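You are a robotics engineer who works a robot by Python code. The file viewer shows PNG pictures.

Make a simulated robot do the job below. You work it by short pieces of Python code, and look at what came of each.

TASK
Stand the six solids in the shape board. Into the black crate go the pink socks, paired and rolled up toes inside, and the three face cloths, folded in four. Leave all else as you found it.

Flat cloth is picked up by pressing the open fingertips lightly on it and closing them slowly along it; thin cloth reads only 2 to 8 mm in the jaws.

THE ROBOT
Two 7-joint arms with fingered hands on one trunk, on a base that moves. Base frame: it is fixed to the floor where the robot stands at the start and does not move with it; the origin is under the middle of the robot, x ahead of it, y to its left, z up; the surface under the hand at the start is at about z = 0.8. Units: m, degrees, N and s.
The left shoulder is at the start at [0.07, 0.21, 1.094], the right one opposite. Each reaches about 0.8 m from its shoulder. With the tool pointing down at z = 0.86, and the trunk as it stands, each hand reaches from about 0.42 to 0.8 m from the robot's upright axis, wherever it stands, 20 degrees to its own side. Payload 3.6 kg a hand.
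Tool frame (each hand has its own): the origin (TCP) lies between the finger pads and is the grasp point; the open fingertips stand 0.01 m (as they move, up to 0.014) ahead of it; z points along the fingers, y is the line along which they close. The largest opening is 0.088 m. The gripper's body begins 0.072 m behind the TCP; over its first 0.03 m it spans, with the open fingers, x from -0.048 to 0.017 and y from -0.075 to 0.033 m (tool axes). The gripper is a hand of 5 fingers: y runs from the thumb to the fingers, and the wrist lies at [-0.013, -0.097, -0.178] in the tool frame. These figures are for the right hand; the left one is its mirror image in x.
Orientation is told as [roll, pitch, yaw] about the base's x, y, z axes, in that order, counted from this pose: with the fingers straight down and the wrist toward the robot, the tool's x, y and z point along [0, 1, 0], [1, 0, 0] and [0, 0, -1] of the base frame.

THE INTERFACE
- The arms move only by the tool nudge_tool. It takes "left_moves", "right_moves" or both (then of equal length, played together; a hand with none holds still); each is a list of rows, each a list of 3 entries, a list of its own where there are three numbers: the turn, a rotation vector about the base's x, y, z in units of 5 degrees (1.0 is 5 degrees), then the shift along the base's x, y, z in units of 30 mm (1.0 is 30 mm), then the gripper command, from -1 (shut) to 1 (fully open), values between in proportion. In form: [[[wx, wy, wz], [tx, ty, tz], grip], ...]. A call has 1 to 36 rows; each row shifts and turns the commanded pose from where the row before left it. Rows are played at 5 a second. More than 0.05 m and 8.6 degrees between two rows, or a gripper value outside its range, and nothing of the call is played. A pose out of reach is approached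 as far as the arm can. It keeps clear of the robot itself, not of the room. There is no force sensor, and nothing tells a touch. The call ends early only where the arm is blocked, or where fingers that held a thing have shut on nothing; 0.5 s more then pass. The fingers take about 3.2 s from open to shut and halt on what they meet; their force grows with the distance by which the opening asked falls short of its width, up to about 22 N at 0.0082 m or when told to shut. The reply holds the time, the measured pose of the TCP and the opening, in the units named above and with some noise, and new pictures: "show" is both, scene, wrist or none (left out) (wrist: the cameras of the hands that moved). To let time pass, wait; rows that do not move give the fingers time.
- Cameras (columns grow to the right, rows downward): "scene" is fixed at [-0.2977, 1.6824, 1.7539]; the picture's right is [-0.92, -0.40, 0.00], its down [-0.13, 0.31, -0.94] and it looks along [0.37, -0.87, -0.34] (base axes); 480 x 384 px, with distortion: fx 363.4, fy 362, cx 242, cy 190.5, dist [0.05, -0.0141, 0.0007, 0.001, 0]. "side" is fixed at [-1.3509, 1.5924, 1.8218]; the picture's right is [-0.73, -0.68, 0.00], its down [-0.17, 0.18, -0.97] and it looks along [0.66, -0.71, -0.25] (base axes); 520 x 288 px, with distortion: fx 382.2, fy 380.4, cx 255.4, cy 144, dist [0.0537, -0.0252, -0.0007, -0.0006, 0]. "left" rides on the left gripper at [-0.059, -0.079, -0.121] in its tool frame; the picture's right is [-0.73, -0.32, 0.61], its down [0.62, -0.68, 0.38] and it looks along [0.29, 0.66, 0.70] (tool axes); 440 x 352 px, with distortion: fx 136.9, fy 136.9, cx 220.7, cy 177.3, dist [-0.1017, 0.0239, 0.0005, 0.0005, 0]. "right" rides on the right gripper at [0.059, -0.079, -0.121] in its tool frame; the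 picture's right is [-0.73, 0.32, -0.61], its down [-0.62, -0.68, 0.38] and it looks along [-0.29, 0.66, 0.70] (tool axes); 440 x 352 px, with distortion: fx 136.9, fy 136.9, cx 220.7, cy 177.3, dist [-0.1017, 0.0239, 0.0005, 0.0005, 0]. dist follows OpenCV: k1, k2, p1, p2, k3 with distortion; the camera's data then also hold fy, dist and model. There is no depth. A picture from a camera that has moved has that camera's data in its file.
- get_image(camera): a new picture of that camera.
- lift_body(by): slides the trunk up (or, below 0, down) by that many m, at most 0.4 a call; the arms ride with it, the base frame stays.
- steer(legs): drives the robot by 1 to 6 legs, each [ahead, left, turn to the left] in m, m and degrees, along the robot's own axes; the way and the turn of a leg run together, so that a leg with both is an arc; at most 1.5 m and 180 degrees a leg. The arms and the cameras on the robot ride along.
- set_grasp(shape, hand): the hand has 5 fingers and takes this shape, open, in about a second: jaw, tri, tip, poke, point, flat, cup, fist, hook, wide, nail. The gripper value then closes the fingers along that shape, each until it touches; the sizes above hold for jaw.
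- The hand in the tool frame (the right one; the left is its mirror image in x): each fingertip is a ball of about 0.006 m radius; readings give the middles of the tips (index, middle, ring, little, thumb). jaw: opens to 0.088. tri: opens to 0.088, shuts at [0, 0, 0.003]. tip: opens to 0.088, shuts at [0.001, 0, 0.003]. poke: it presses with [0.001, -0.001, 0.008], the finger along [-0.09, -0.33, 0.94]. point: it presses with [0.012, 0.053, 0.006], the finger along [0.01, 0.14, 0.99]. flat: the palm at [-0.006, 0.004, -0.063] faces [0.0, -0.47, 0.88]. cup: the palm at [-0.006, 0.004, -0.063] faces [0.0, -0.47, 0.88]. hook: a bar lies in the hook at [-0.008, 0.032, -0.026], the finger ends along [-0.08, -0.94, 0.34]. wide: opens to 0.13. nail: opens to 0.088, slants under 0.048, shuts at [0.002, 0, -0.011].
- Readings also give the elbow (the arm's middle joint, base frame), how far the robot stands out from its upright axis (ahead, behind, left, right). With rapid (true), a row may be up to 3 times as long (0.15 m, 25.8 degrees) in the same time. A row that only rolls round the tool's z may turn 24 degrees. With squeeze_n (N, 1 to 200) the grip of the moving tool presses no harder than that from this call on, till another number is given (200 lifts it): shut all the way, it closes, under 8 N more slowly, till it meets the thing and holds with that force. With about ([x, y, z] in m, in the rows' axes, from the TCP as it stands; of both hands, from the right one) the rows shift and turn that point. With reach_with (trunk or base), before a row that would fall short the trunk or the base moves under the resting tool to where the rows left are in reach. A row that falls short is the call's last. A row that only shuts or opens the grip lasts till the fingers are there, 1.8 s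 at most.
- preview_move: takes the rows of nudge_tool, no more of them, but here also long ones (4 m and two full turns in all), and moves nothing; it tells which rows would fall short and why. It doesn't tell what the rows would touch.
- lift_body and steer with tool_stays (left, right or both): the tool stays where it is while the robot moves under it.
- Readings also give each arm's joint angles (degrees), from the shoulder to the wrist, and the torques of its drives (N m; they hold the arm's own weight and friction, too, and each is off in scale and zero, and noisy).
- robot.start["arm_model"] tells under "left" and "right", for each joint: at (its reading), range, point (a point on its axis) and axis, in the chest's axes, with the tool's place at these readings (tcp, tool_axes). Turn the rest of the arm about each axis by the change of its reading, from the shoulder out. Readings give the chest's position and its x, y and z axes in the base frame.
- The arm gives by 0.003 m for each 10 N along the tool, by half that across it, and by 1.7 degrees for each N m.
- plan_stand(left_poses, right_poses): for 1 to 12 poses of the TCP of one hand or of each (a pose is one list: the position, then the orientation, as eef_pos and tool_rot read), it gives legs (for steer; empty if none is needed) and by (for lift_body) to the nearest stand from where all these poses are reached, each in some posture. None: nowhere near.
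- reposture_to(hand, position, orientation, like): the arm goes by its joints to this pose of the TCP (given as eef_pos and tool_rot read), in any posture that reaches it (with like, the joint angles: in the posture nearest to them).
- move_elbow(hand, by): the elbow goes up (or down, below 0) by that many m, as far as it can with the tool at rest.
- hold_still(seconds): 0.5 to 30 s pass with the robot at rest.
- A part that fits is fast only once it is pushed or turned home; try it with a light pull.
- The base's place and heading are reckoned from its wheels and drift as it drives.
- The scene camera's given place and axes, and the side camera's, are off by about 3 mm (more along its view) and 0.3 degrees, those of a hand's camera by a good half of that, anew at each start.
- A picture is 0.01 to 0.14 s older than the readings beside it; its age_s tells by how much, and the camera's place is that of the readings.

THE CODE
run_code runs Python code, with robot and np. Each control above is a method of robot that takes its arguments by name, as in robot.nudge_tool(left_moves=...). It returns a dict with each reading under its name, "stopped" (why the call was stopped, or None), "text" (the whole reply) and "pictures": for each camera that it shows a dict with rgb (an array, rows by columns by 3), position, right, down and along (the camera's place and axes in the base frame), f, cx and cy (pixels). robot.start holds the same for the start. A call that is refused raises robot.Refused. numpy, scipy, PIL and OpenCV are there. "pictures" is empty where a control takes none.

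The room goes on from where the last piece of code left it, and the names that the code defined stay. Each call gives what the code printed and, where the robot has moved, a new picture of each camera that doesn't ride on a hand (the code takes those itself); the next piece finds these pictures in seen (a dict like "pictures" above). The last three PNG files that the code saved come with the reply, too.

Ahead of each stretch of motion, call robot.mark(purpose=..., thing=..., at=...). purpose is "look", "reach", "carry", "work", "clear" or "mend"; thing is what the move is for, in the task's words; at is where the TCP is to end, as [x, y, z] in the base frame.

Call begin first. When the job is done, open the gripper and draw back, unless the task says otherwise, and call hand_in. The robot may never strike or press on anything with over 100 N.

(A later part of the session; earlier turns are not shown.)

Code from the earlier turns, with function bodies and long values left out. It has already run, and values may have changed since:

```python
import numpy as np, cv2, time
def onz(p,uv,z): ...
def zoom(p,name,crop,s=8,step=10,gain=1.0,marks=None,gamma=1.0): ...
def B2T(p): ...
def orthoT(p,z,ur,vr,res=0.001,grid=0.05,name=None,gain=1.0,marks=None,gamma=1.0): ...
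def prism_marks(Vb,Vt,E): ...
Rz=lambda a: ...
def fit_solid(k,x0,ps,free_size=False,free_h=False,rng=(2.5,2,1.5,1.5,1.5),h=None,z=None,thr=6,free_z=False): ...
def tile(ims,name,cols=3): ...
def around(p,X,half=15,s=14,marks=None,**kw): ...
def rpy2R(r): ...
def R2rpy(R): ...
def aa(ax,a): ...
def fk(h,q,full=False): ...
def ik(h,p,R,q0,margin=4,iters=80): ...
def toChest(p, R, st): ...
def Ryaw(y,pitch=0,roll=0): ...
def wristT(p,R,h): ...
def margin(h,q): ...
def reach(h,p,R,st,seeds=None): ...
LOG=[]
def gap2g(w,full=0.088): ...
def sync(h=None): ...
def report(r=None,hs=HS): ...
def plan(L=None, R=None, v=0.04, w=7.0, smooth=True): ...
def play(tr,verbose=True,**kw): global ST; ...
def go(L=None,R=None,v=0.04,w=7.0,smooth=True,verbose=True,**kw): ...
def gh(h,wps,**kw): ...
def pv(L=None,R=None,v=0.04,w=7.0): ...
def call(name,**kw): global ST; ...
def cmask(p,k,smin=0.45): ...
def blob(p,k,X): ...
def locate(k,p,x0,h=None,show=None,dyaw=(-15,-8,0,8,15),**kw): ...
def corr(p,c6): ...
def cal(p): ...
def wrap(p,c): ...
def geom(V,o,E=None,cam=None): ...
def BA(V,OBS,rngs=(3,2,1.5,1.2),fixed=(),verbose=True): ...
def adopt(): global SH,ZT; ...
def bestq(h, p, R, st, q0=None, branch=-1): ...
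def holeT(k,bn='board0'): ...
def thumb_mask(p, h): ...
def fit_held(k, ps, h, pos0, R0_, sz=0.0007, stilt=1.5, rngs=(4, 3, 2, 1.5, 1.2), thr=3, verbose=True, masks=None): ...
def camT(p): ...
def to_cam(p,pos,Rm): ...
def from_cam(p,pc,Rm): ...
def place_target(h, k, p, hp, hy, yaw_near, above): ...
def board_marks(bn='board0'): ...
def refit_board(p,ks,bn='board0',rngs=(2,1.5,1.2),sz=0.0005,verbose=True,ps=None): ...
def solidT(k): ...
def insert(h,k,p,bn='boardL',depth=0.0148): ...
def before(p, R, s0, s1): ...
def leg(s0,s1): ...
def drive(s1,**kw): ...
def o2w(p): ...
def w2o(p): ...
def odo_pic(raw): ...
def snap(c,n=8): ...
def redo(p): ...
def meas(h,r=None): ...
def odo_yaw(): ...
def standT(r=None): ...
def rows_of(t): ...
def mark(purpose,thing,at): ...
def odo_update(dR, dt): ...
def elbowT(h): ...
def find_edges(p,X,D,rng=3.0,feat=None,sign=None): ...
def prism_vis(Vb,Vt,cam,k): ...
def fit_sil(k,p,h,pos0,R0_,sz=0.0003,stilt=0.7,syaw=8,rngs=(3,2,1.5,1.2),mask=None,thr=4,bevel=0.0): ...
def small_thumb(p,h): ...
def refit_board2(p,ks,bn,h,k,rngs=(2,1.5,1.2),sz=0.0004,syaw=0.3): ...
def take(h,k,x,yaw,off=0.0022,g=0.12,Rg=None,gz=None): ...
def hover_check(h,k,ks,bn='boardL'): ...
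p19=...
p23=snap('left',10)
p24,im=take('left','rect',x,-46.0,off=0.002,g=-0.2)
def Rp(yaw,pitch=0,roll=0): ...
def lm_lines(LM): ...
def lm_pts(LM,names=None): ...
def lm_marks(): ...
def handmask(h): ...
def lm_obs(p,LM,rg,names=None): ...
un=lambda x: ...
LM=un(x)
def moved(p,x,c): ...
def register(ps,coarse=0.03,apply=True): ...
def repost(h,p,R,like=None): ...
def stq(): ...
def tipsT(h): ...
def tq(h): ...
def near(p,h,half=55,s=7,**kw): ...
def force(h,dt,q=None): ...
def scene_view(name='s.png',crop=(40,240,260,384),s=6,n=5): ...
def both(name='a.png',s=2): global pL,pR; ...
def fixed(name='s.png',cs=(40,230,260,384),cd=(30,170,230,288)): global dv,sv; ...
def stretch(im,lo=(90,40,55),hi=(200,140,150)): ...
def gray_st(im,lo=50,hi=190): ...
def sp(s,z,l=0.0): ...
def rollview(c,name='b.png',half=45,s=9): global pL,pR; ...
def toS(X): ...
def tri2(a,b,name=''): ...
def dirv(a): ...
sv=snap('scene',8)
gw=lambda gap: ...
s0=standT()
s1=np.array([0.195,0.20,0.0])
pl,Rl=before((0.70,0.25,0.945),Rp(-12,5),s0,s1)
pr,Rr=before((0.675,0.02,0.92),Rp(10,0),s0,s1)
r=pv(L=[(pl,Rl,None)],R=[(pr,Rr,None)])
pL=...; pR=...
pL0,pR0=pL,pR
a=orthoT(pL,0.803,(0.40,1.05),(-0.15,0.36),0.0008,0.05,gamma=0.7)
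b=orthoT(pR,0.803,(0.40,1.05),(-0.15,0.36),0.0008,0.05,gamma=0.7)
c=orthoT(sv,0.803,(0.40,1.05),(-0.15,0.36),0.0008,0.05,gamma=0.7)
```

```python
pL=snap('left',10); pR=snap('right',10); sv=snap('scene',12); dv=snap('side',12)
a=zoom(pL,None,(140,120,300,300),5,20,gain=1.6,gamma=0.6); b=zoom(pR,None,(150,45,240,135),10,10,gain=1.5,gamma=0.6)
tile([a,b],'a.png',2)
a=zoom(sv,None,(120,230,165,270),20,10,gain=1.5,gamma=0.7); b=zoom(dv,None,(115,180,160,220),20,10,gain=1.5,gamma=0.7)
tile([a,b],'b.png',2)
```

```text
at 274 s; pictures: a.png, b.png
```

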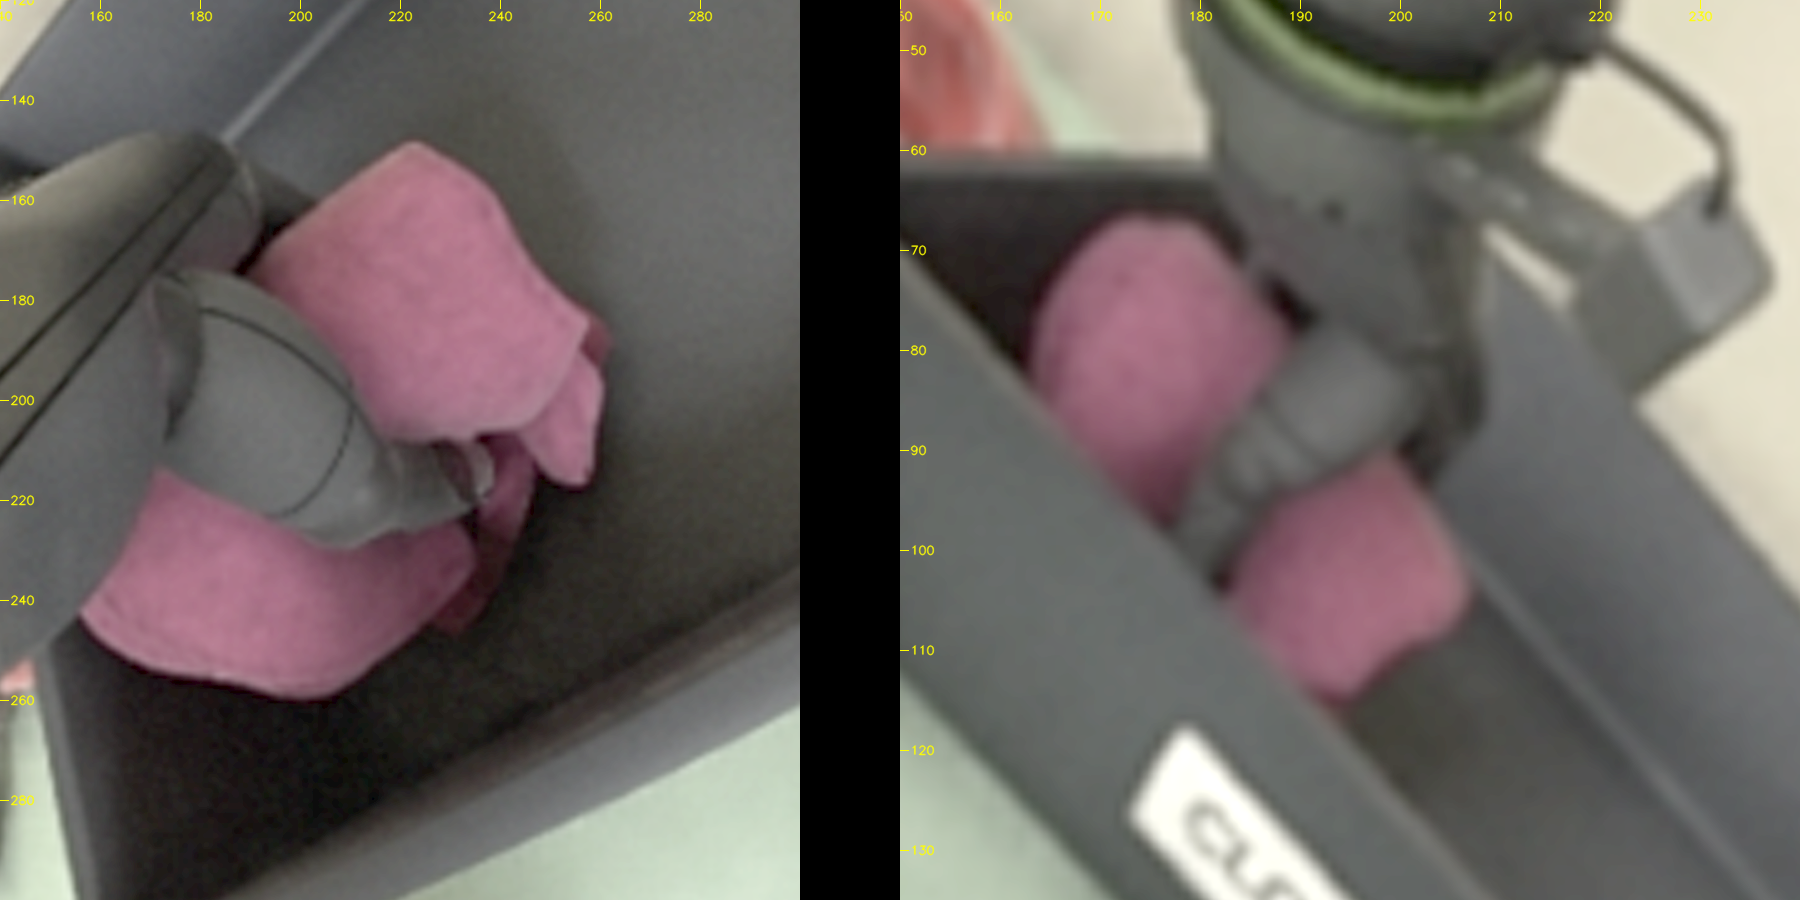

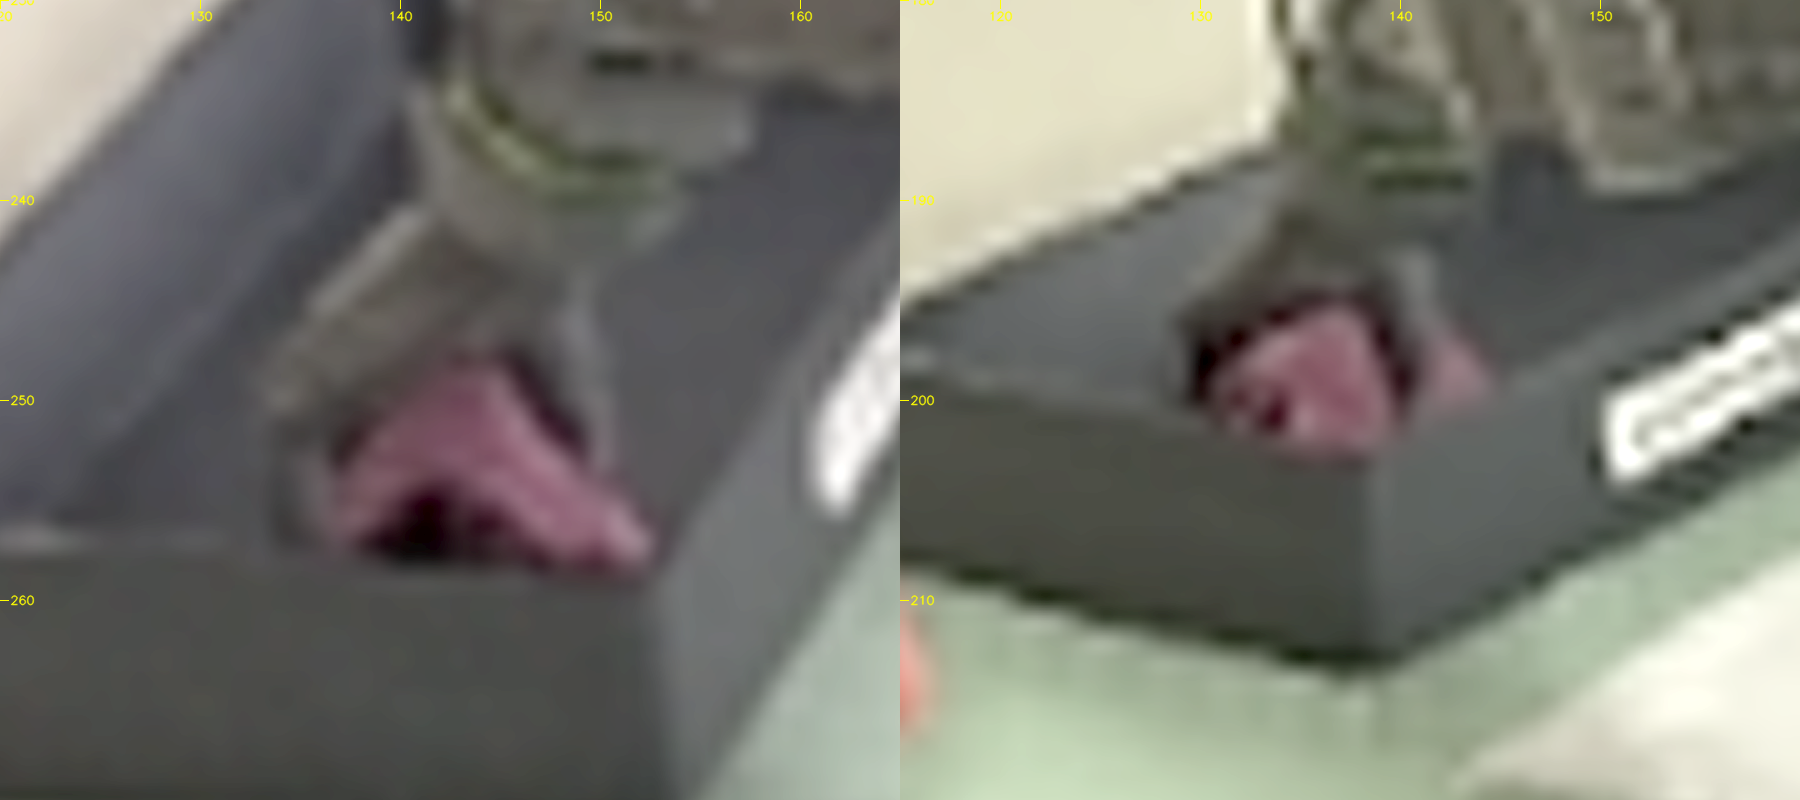

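```python
mark('mend','pink socks',(0.84,0.19,0.915))
go(L=[((0.862,0.19,0.865),Rp(0,6),None,0.015),((0.84,0.19,0.912),Rp(0,0),None,0.015)])
def sockview():
    global pL,pR
    pL=snap('left',8); pR=snap('right',8)
    a=zoom(pL,None,(140,120,320,300),5,20,gain=1.6,gamma=0.6); b=zoom(pR,None,(140,25,250,135),8,10,gain=1.5,gamma=0.6)
    tile([a,b],'a.png',2)
sockview(); fixed('s.png',(100,210,180,280),(105,165,170,222))
```

```text
t 276.3 stopped: None chest [0.185 0.19  1.192]
  left T [0.8404 0.1891 0.912 ] rpy [-0.2 -0.1 -0.1] err mm [ 0.4 -0.9 -0. ] gap 0.0192 q [80.7, 12.4, -94.3, 69.5, 48.4, -64.6, 70.7]
at 278 s; pictures: scene, side, a.png, s.png
```

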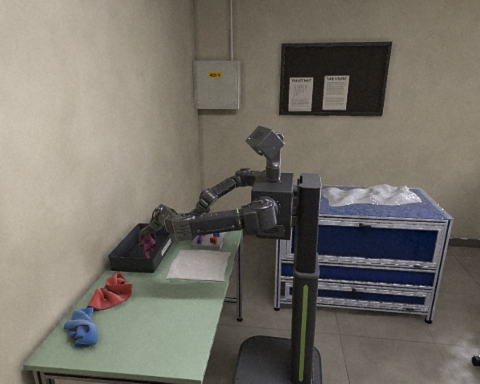

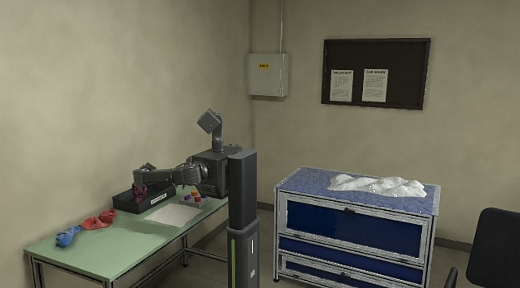

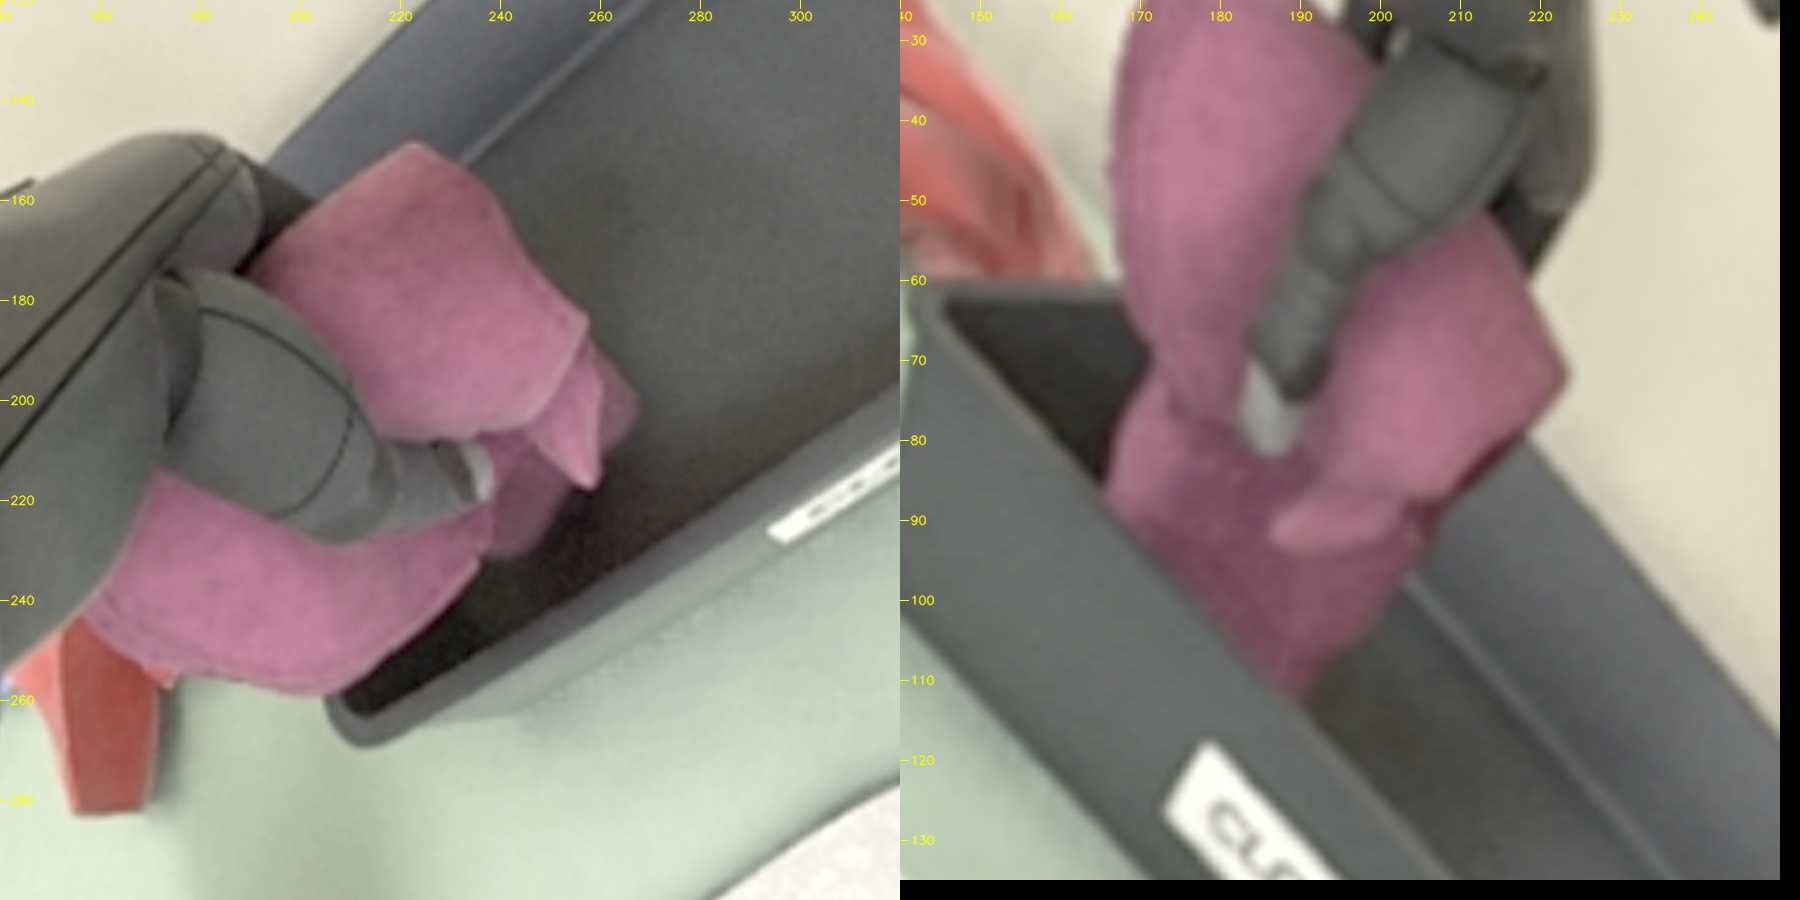

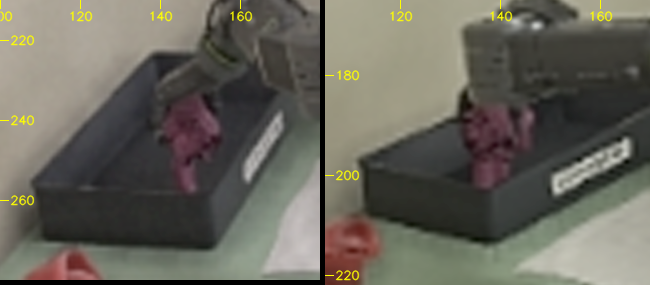

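```python
w=[((0.855,0.19,0.899),Rp(0,-2),None,0.012),((0.89,0.19,0.882),Rp(0,-6),None,0.015),((0.912,0.19,0.86),Rp(0,-9),None,0.015)]
r=pv(L=w+[((0.912,0.19,0.83),None,None)])
if 'every row is in reach' in r['text']:
    mark('carry','pink socks',(0.89,0.19,0.825))
    go(L=w); sockview()
```

```text
9 rows: every row is in reach
left fingertips at the last pose, as now bent (base frame): [[0.837, 0.412, 0.83], [0.833, 0.425, 0.829], [0.824, 0.437, 0.831], [0.82, 0.45, 0.843], [0.804, 0.408, 0.824]]
t 281.6 stopped: None chest [0.186 0.19  1.193]
  left T [0.9127 0.1891 0.8602] rpy [ 0.1 -9.  -0.2] err mm [ 0.7 -0.9  0.2] gap 0.0192 q [74.3, -0.1, -96.6, 39.1, 41.6, -45.2, 65.9]
at 282 s; pictures: scene, side, a.png
```

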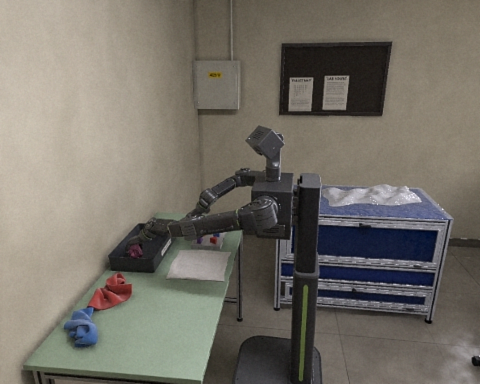

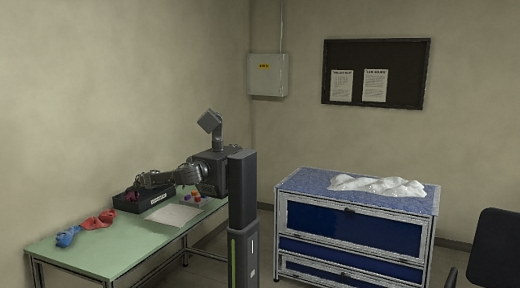

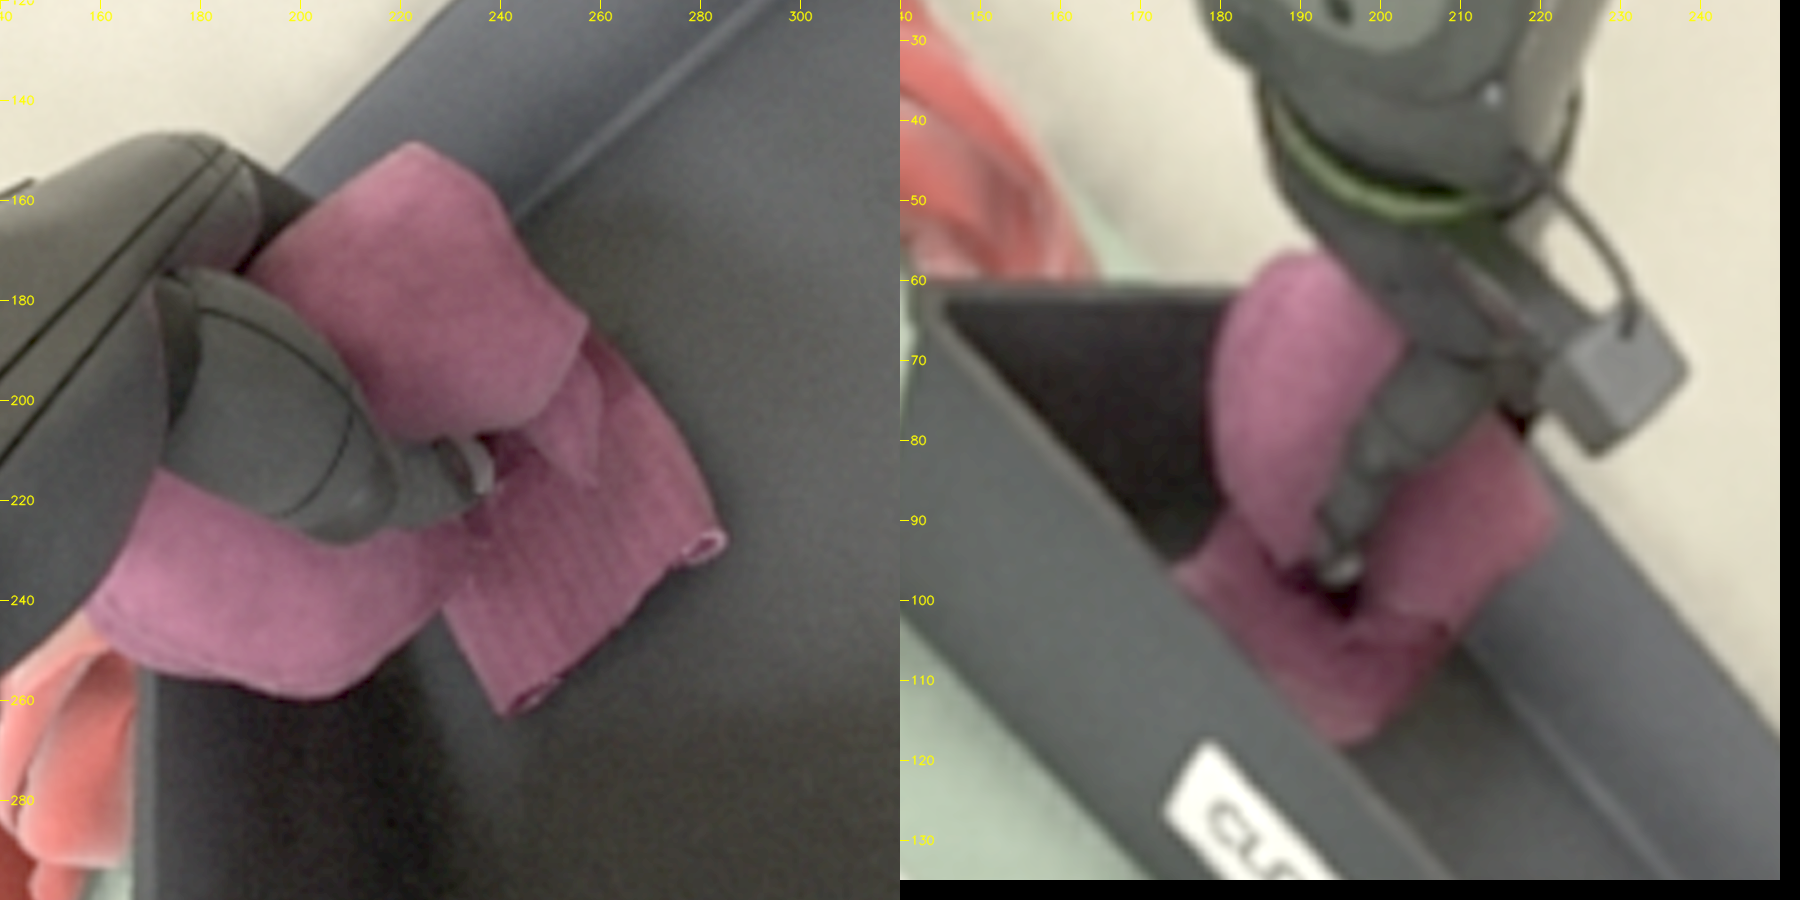

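```python
pL=snap('left',16)
zoom(pL,'a.png',(215,170,300,275),10,10,gain=1.7,gamma=0.8)
for uv in [(284,227),(241,262)]: print(B2T(onz(pL,uv,0.809)))
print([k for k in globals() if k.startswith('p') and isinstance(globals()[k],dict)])
```

```text
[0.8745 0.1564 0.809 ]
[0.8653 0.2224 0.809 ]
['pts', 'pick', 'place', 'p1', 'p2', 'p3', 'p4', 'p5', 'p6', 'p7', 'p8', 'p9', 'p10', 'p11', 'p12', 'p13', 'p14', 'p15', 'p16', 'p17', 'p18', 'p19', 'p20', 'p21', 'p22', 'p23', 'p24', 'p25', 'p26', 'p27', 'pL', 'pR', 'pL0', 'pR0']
at 282 s; pictures: a.png
```

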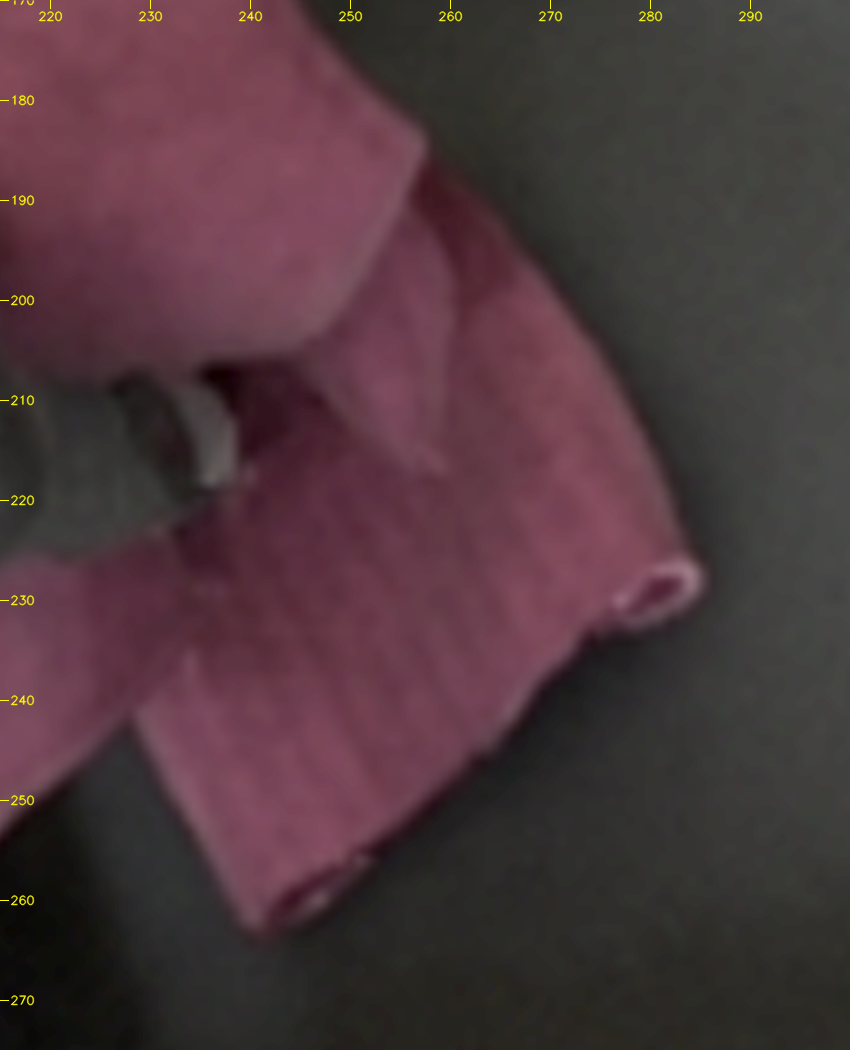

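```python
ims=[]
for n in range(16,28):
    p=globals()['p%d'%n]
    im=zoom(p,None,(0,0,440,352),1,1000,gamma=0.8); cv2.putText(im,'p%d %s'%(n,p['cam']),(5,20),0,0.6,(0,255,255),2); ims.append(im)
tile(ims,'a.png',4)
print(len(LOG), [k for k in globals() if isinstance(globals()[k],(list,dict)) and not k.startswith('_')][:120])
```

```text
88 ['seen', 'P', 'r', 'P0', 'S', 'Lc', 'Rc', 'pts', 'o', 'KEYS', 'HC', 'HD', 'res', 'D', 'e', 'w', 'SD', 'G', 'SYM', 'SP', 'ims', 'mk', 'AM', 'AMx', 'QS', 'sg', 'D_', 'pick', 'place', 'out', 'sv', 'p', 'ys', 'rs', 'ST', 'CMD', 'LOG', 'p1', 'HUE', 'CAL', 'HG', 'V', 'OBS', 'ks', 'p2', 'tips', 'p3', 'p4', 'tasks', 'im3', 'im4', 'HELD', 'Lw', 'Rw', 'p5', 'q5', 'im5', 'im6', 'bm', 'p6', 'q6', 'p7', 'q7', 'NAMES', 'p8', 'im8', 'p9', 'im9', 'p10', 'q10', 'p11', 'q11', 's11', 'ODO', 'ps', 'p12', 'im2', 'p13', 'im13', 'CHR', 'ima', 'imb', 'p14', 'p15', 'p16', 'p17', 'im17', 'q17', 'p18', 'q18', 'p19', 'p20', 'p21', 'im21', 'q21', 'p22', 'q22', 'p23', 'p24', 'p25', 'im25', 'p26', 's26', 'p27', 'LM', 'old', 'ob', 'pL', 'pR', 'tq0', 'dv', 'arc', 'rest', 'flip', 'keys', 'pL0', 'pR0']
at 282 s; pictures: a.png
```

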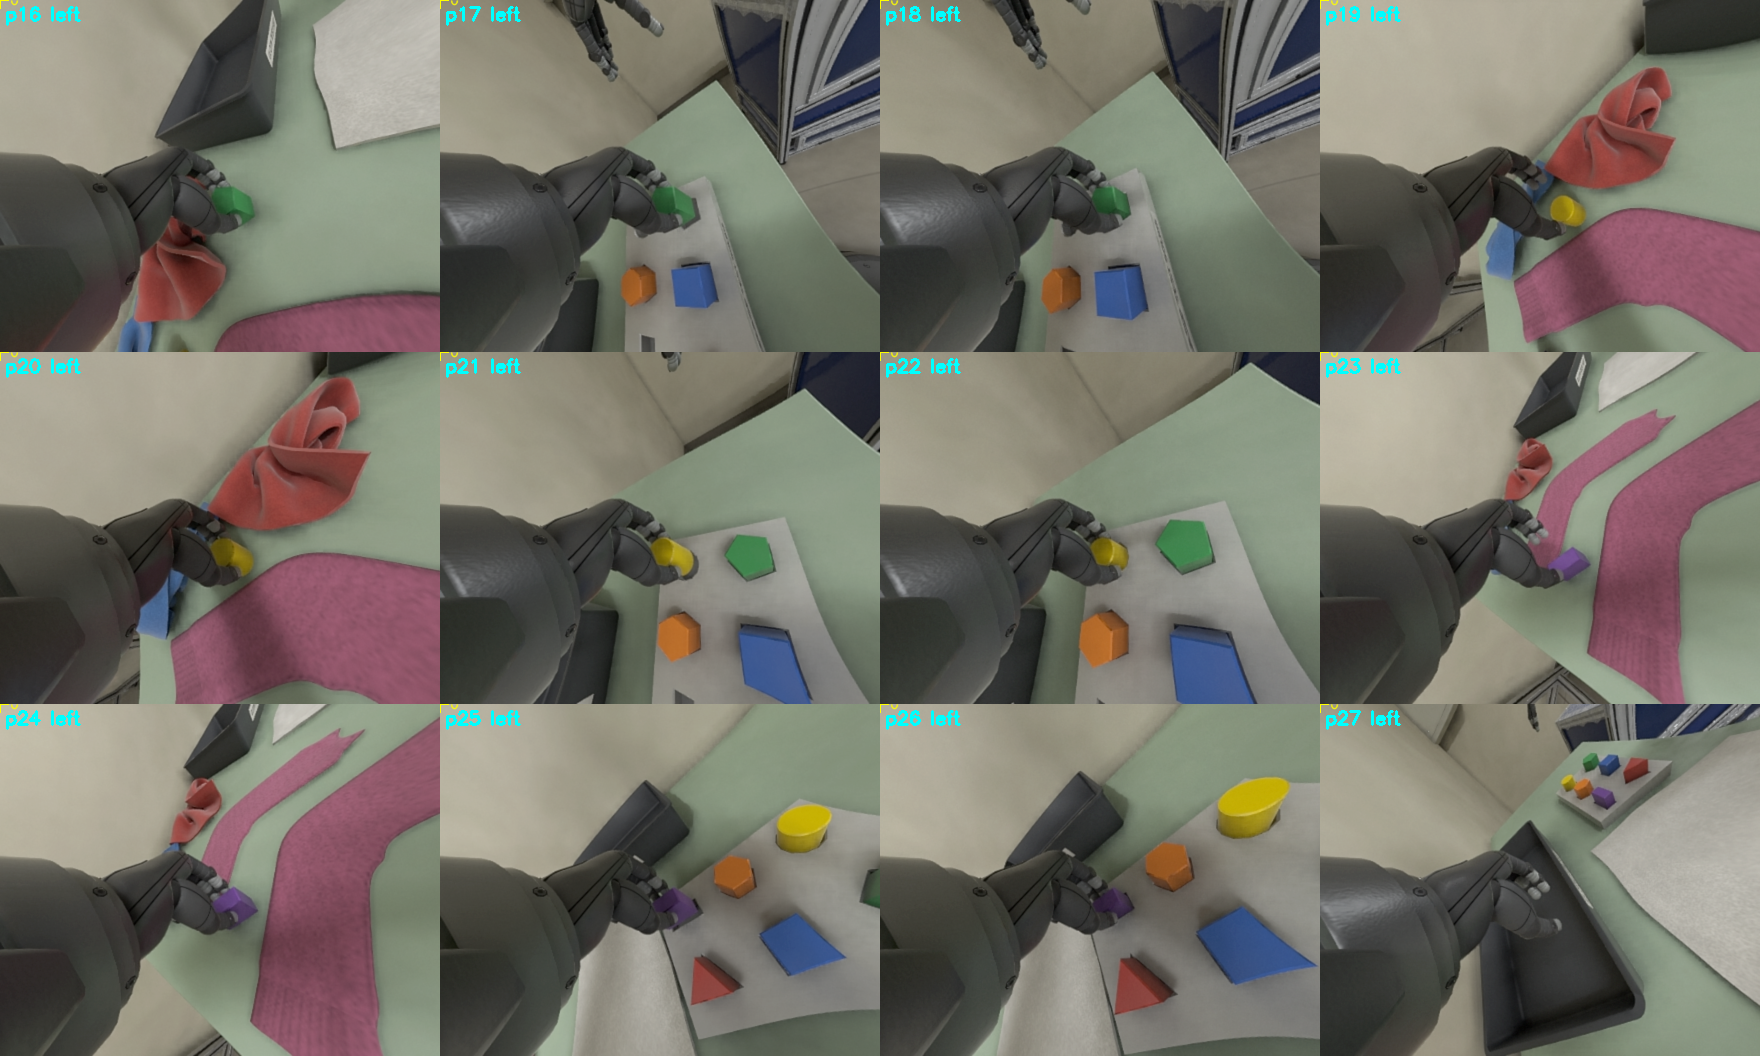

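```python
import os,glob
fs=sorted(glob.glob('*.png'),key=os.path.getmtime); print(fs[-40:], os.getcwd())
a=zoom(p24,None,(240,270,400,352),5,20,gain=1.3); b=zoom(p23,None,(300,40,380,100),8,10,gain=1.3); c=zoom(p19,None,(185,260,265,350),6,10,gain=1.3); d=zoom(pL0,None,(215,170,300,250),6,10,gain=1.3); e=zoom(pR0,None,(30,0,150,120),5,10,gain=1.3)
tile([a,b,c,e],'a.png',2)
```

```text
['scene.png', 'left.png', 'right.png', 'o_scene.png', 'o_right.png', 'o_left.png', 'd.png', 'c.png', 'b.png', 's.png', 'a.png'] /workdir/runs/start0
at 282 s; pictures: a.png
```

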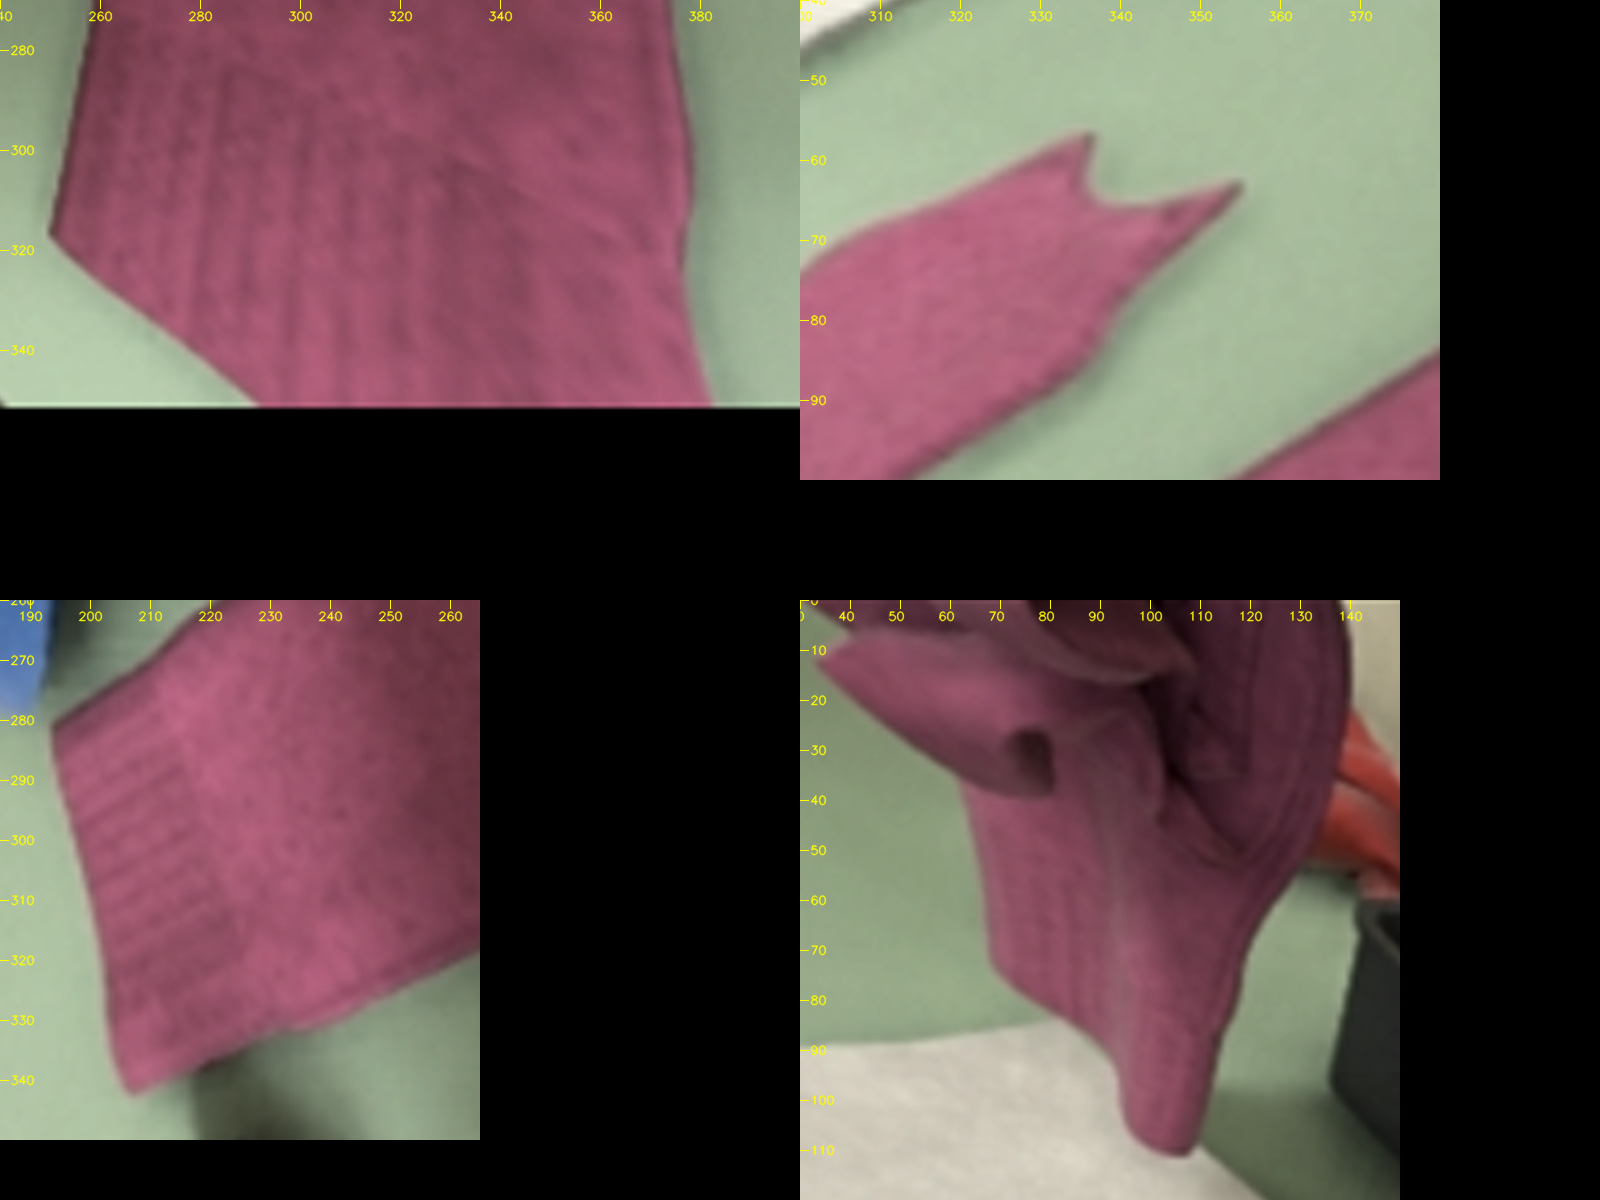

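View /workdir/runs/start0/c.png

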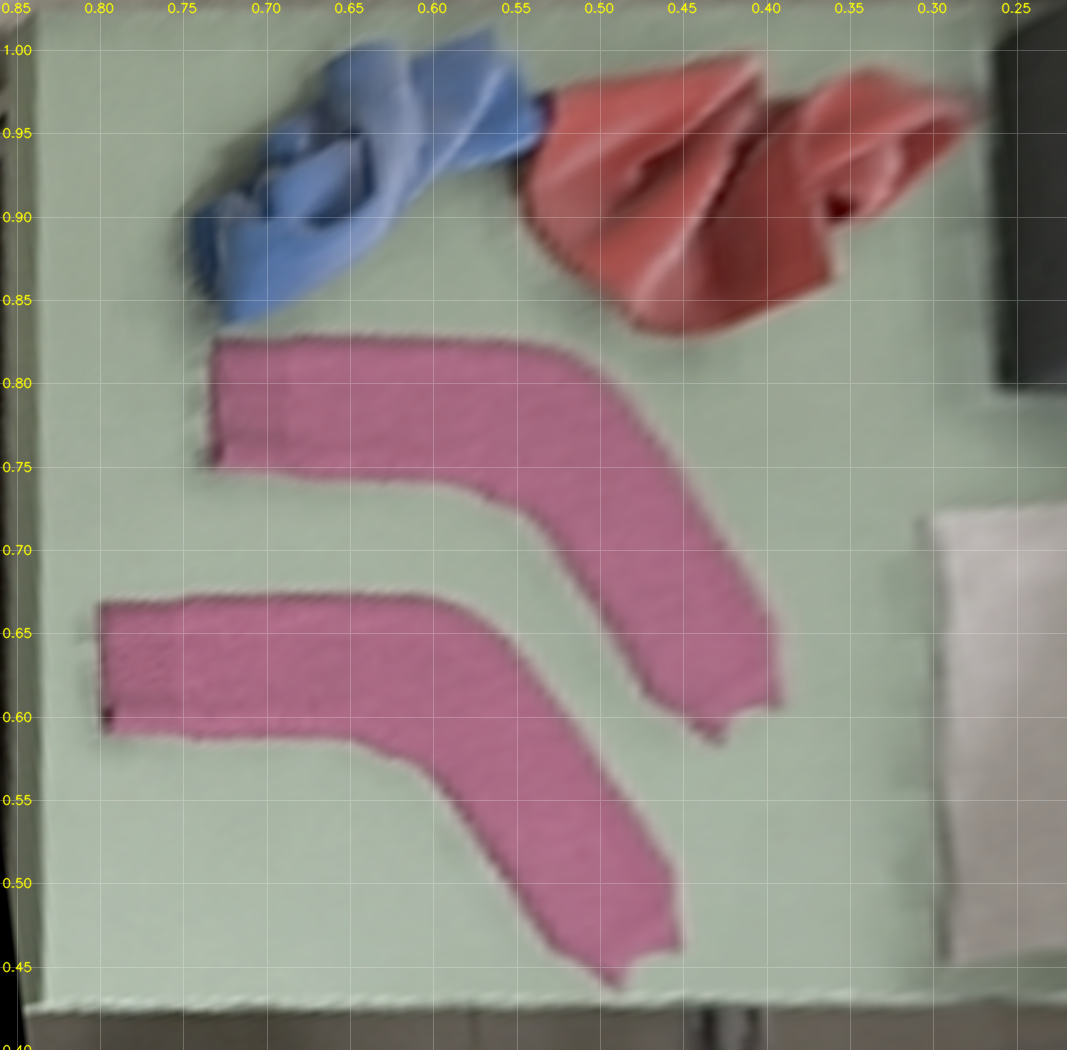

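```python
zoom(pR0,'a.png',(55,0,150,120),9,10,gain=2.0,gamma=0.9)
```

```text
at 282 s; pictures: a.png
```

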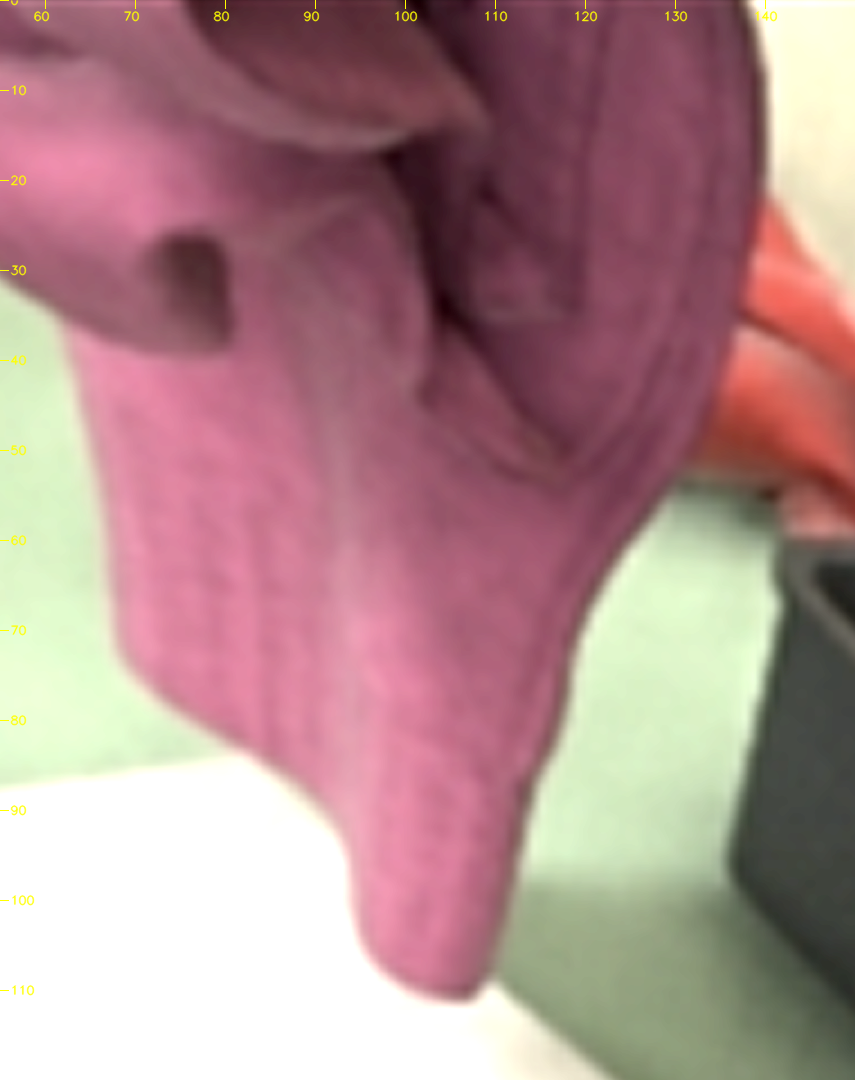

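```python
mark('carry','pink socks',(0.864,0.19,0.824))
q0=tq('left')
go(L=[((0.908,0.19,0.833),Rp(0,-6),None,0.012),((0.885,0.19,0.826),Rp(0,2),None,0.012),((0.864,0.19,0.825),Rp(0,8),None,0.01)])
print(tipsT('left')); sockview()
```

```text
t 284.2 stopped: None chest [0.185 0.19  1.193]
  left T [0.8645 0.1889 0.825 ] rpy [-0.   8.2 -0.3] err mm [ 0.5 -1.1 -0. ] gap 0.0192 q [71.4, -2.3, -89.4, 33.9, 56.3, -54.2, 48.7]
[[0.8801 0.1839 0.8197]
 [0.8811 0.1984 0.8195]
 [0.8754 0.2121 0.8211]
 [0.878  0.2249 0.8342]
 [0.8482 0.189  0.8242]]
at 284 s; pictures: scene, side, a.png
```

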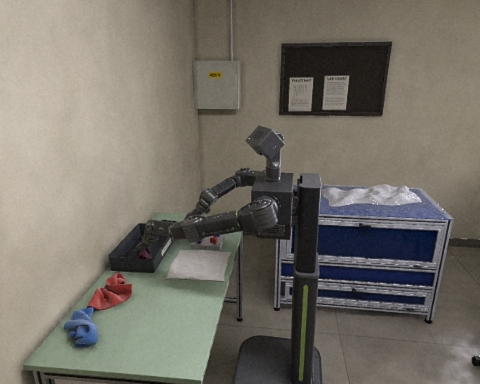

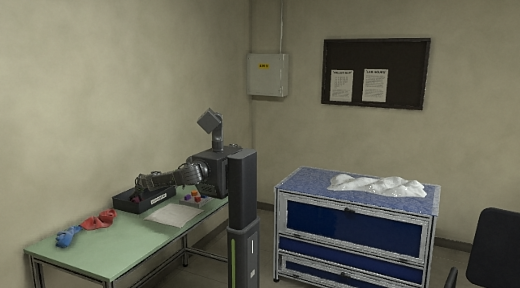

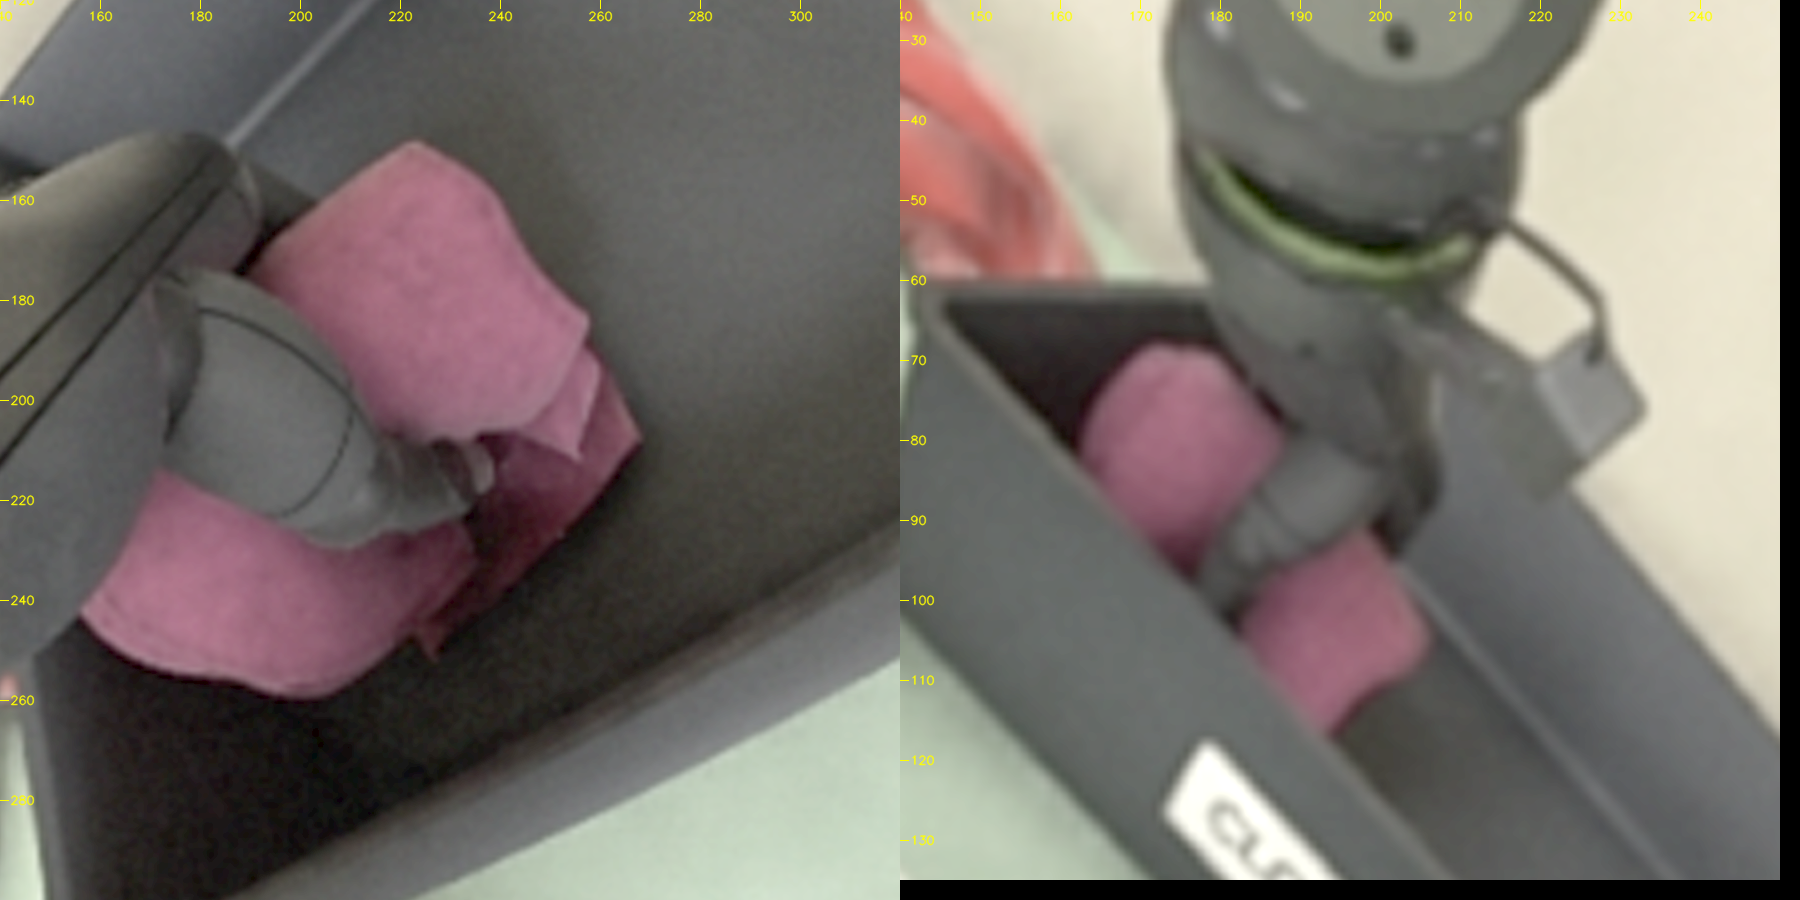

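```python
mark('clear','pink socks',(0.85,0.2,0.94))
go(L=[((0.876,0.19,0.827),Rp(0,4),0.5,9),(None,None,None,2)],smooth=False)
print(tipsT('left')); sockview()
```

```text
t 286.6 stopped: None chest [0.185 0.19  1.193]
  left T [0.8762 0.1886 0.8266] rpy [-0.2  4.1 -0.1] err mm [ 0.2 -1.4 -0.4] gap 0.0944 q [71.3, -2.2, -90.4, 34.1, 52.7, -51.1, 52.1]
[[0.9271 0.1839 0.8221]
 [0.9311 0.1981 0.8208]
 [0.9313 0.2128 0.8247]
 [0.9265 0.2253 0.8402]
 [0.8215 0.1885 0.8318]]
at 287 s; pictures: scene, side, a.png
```

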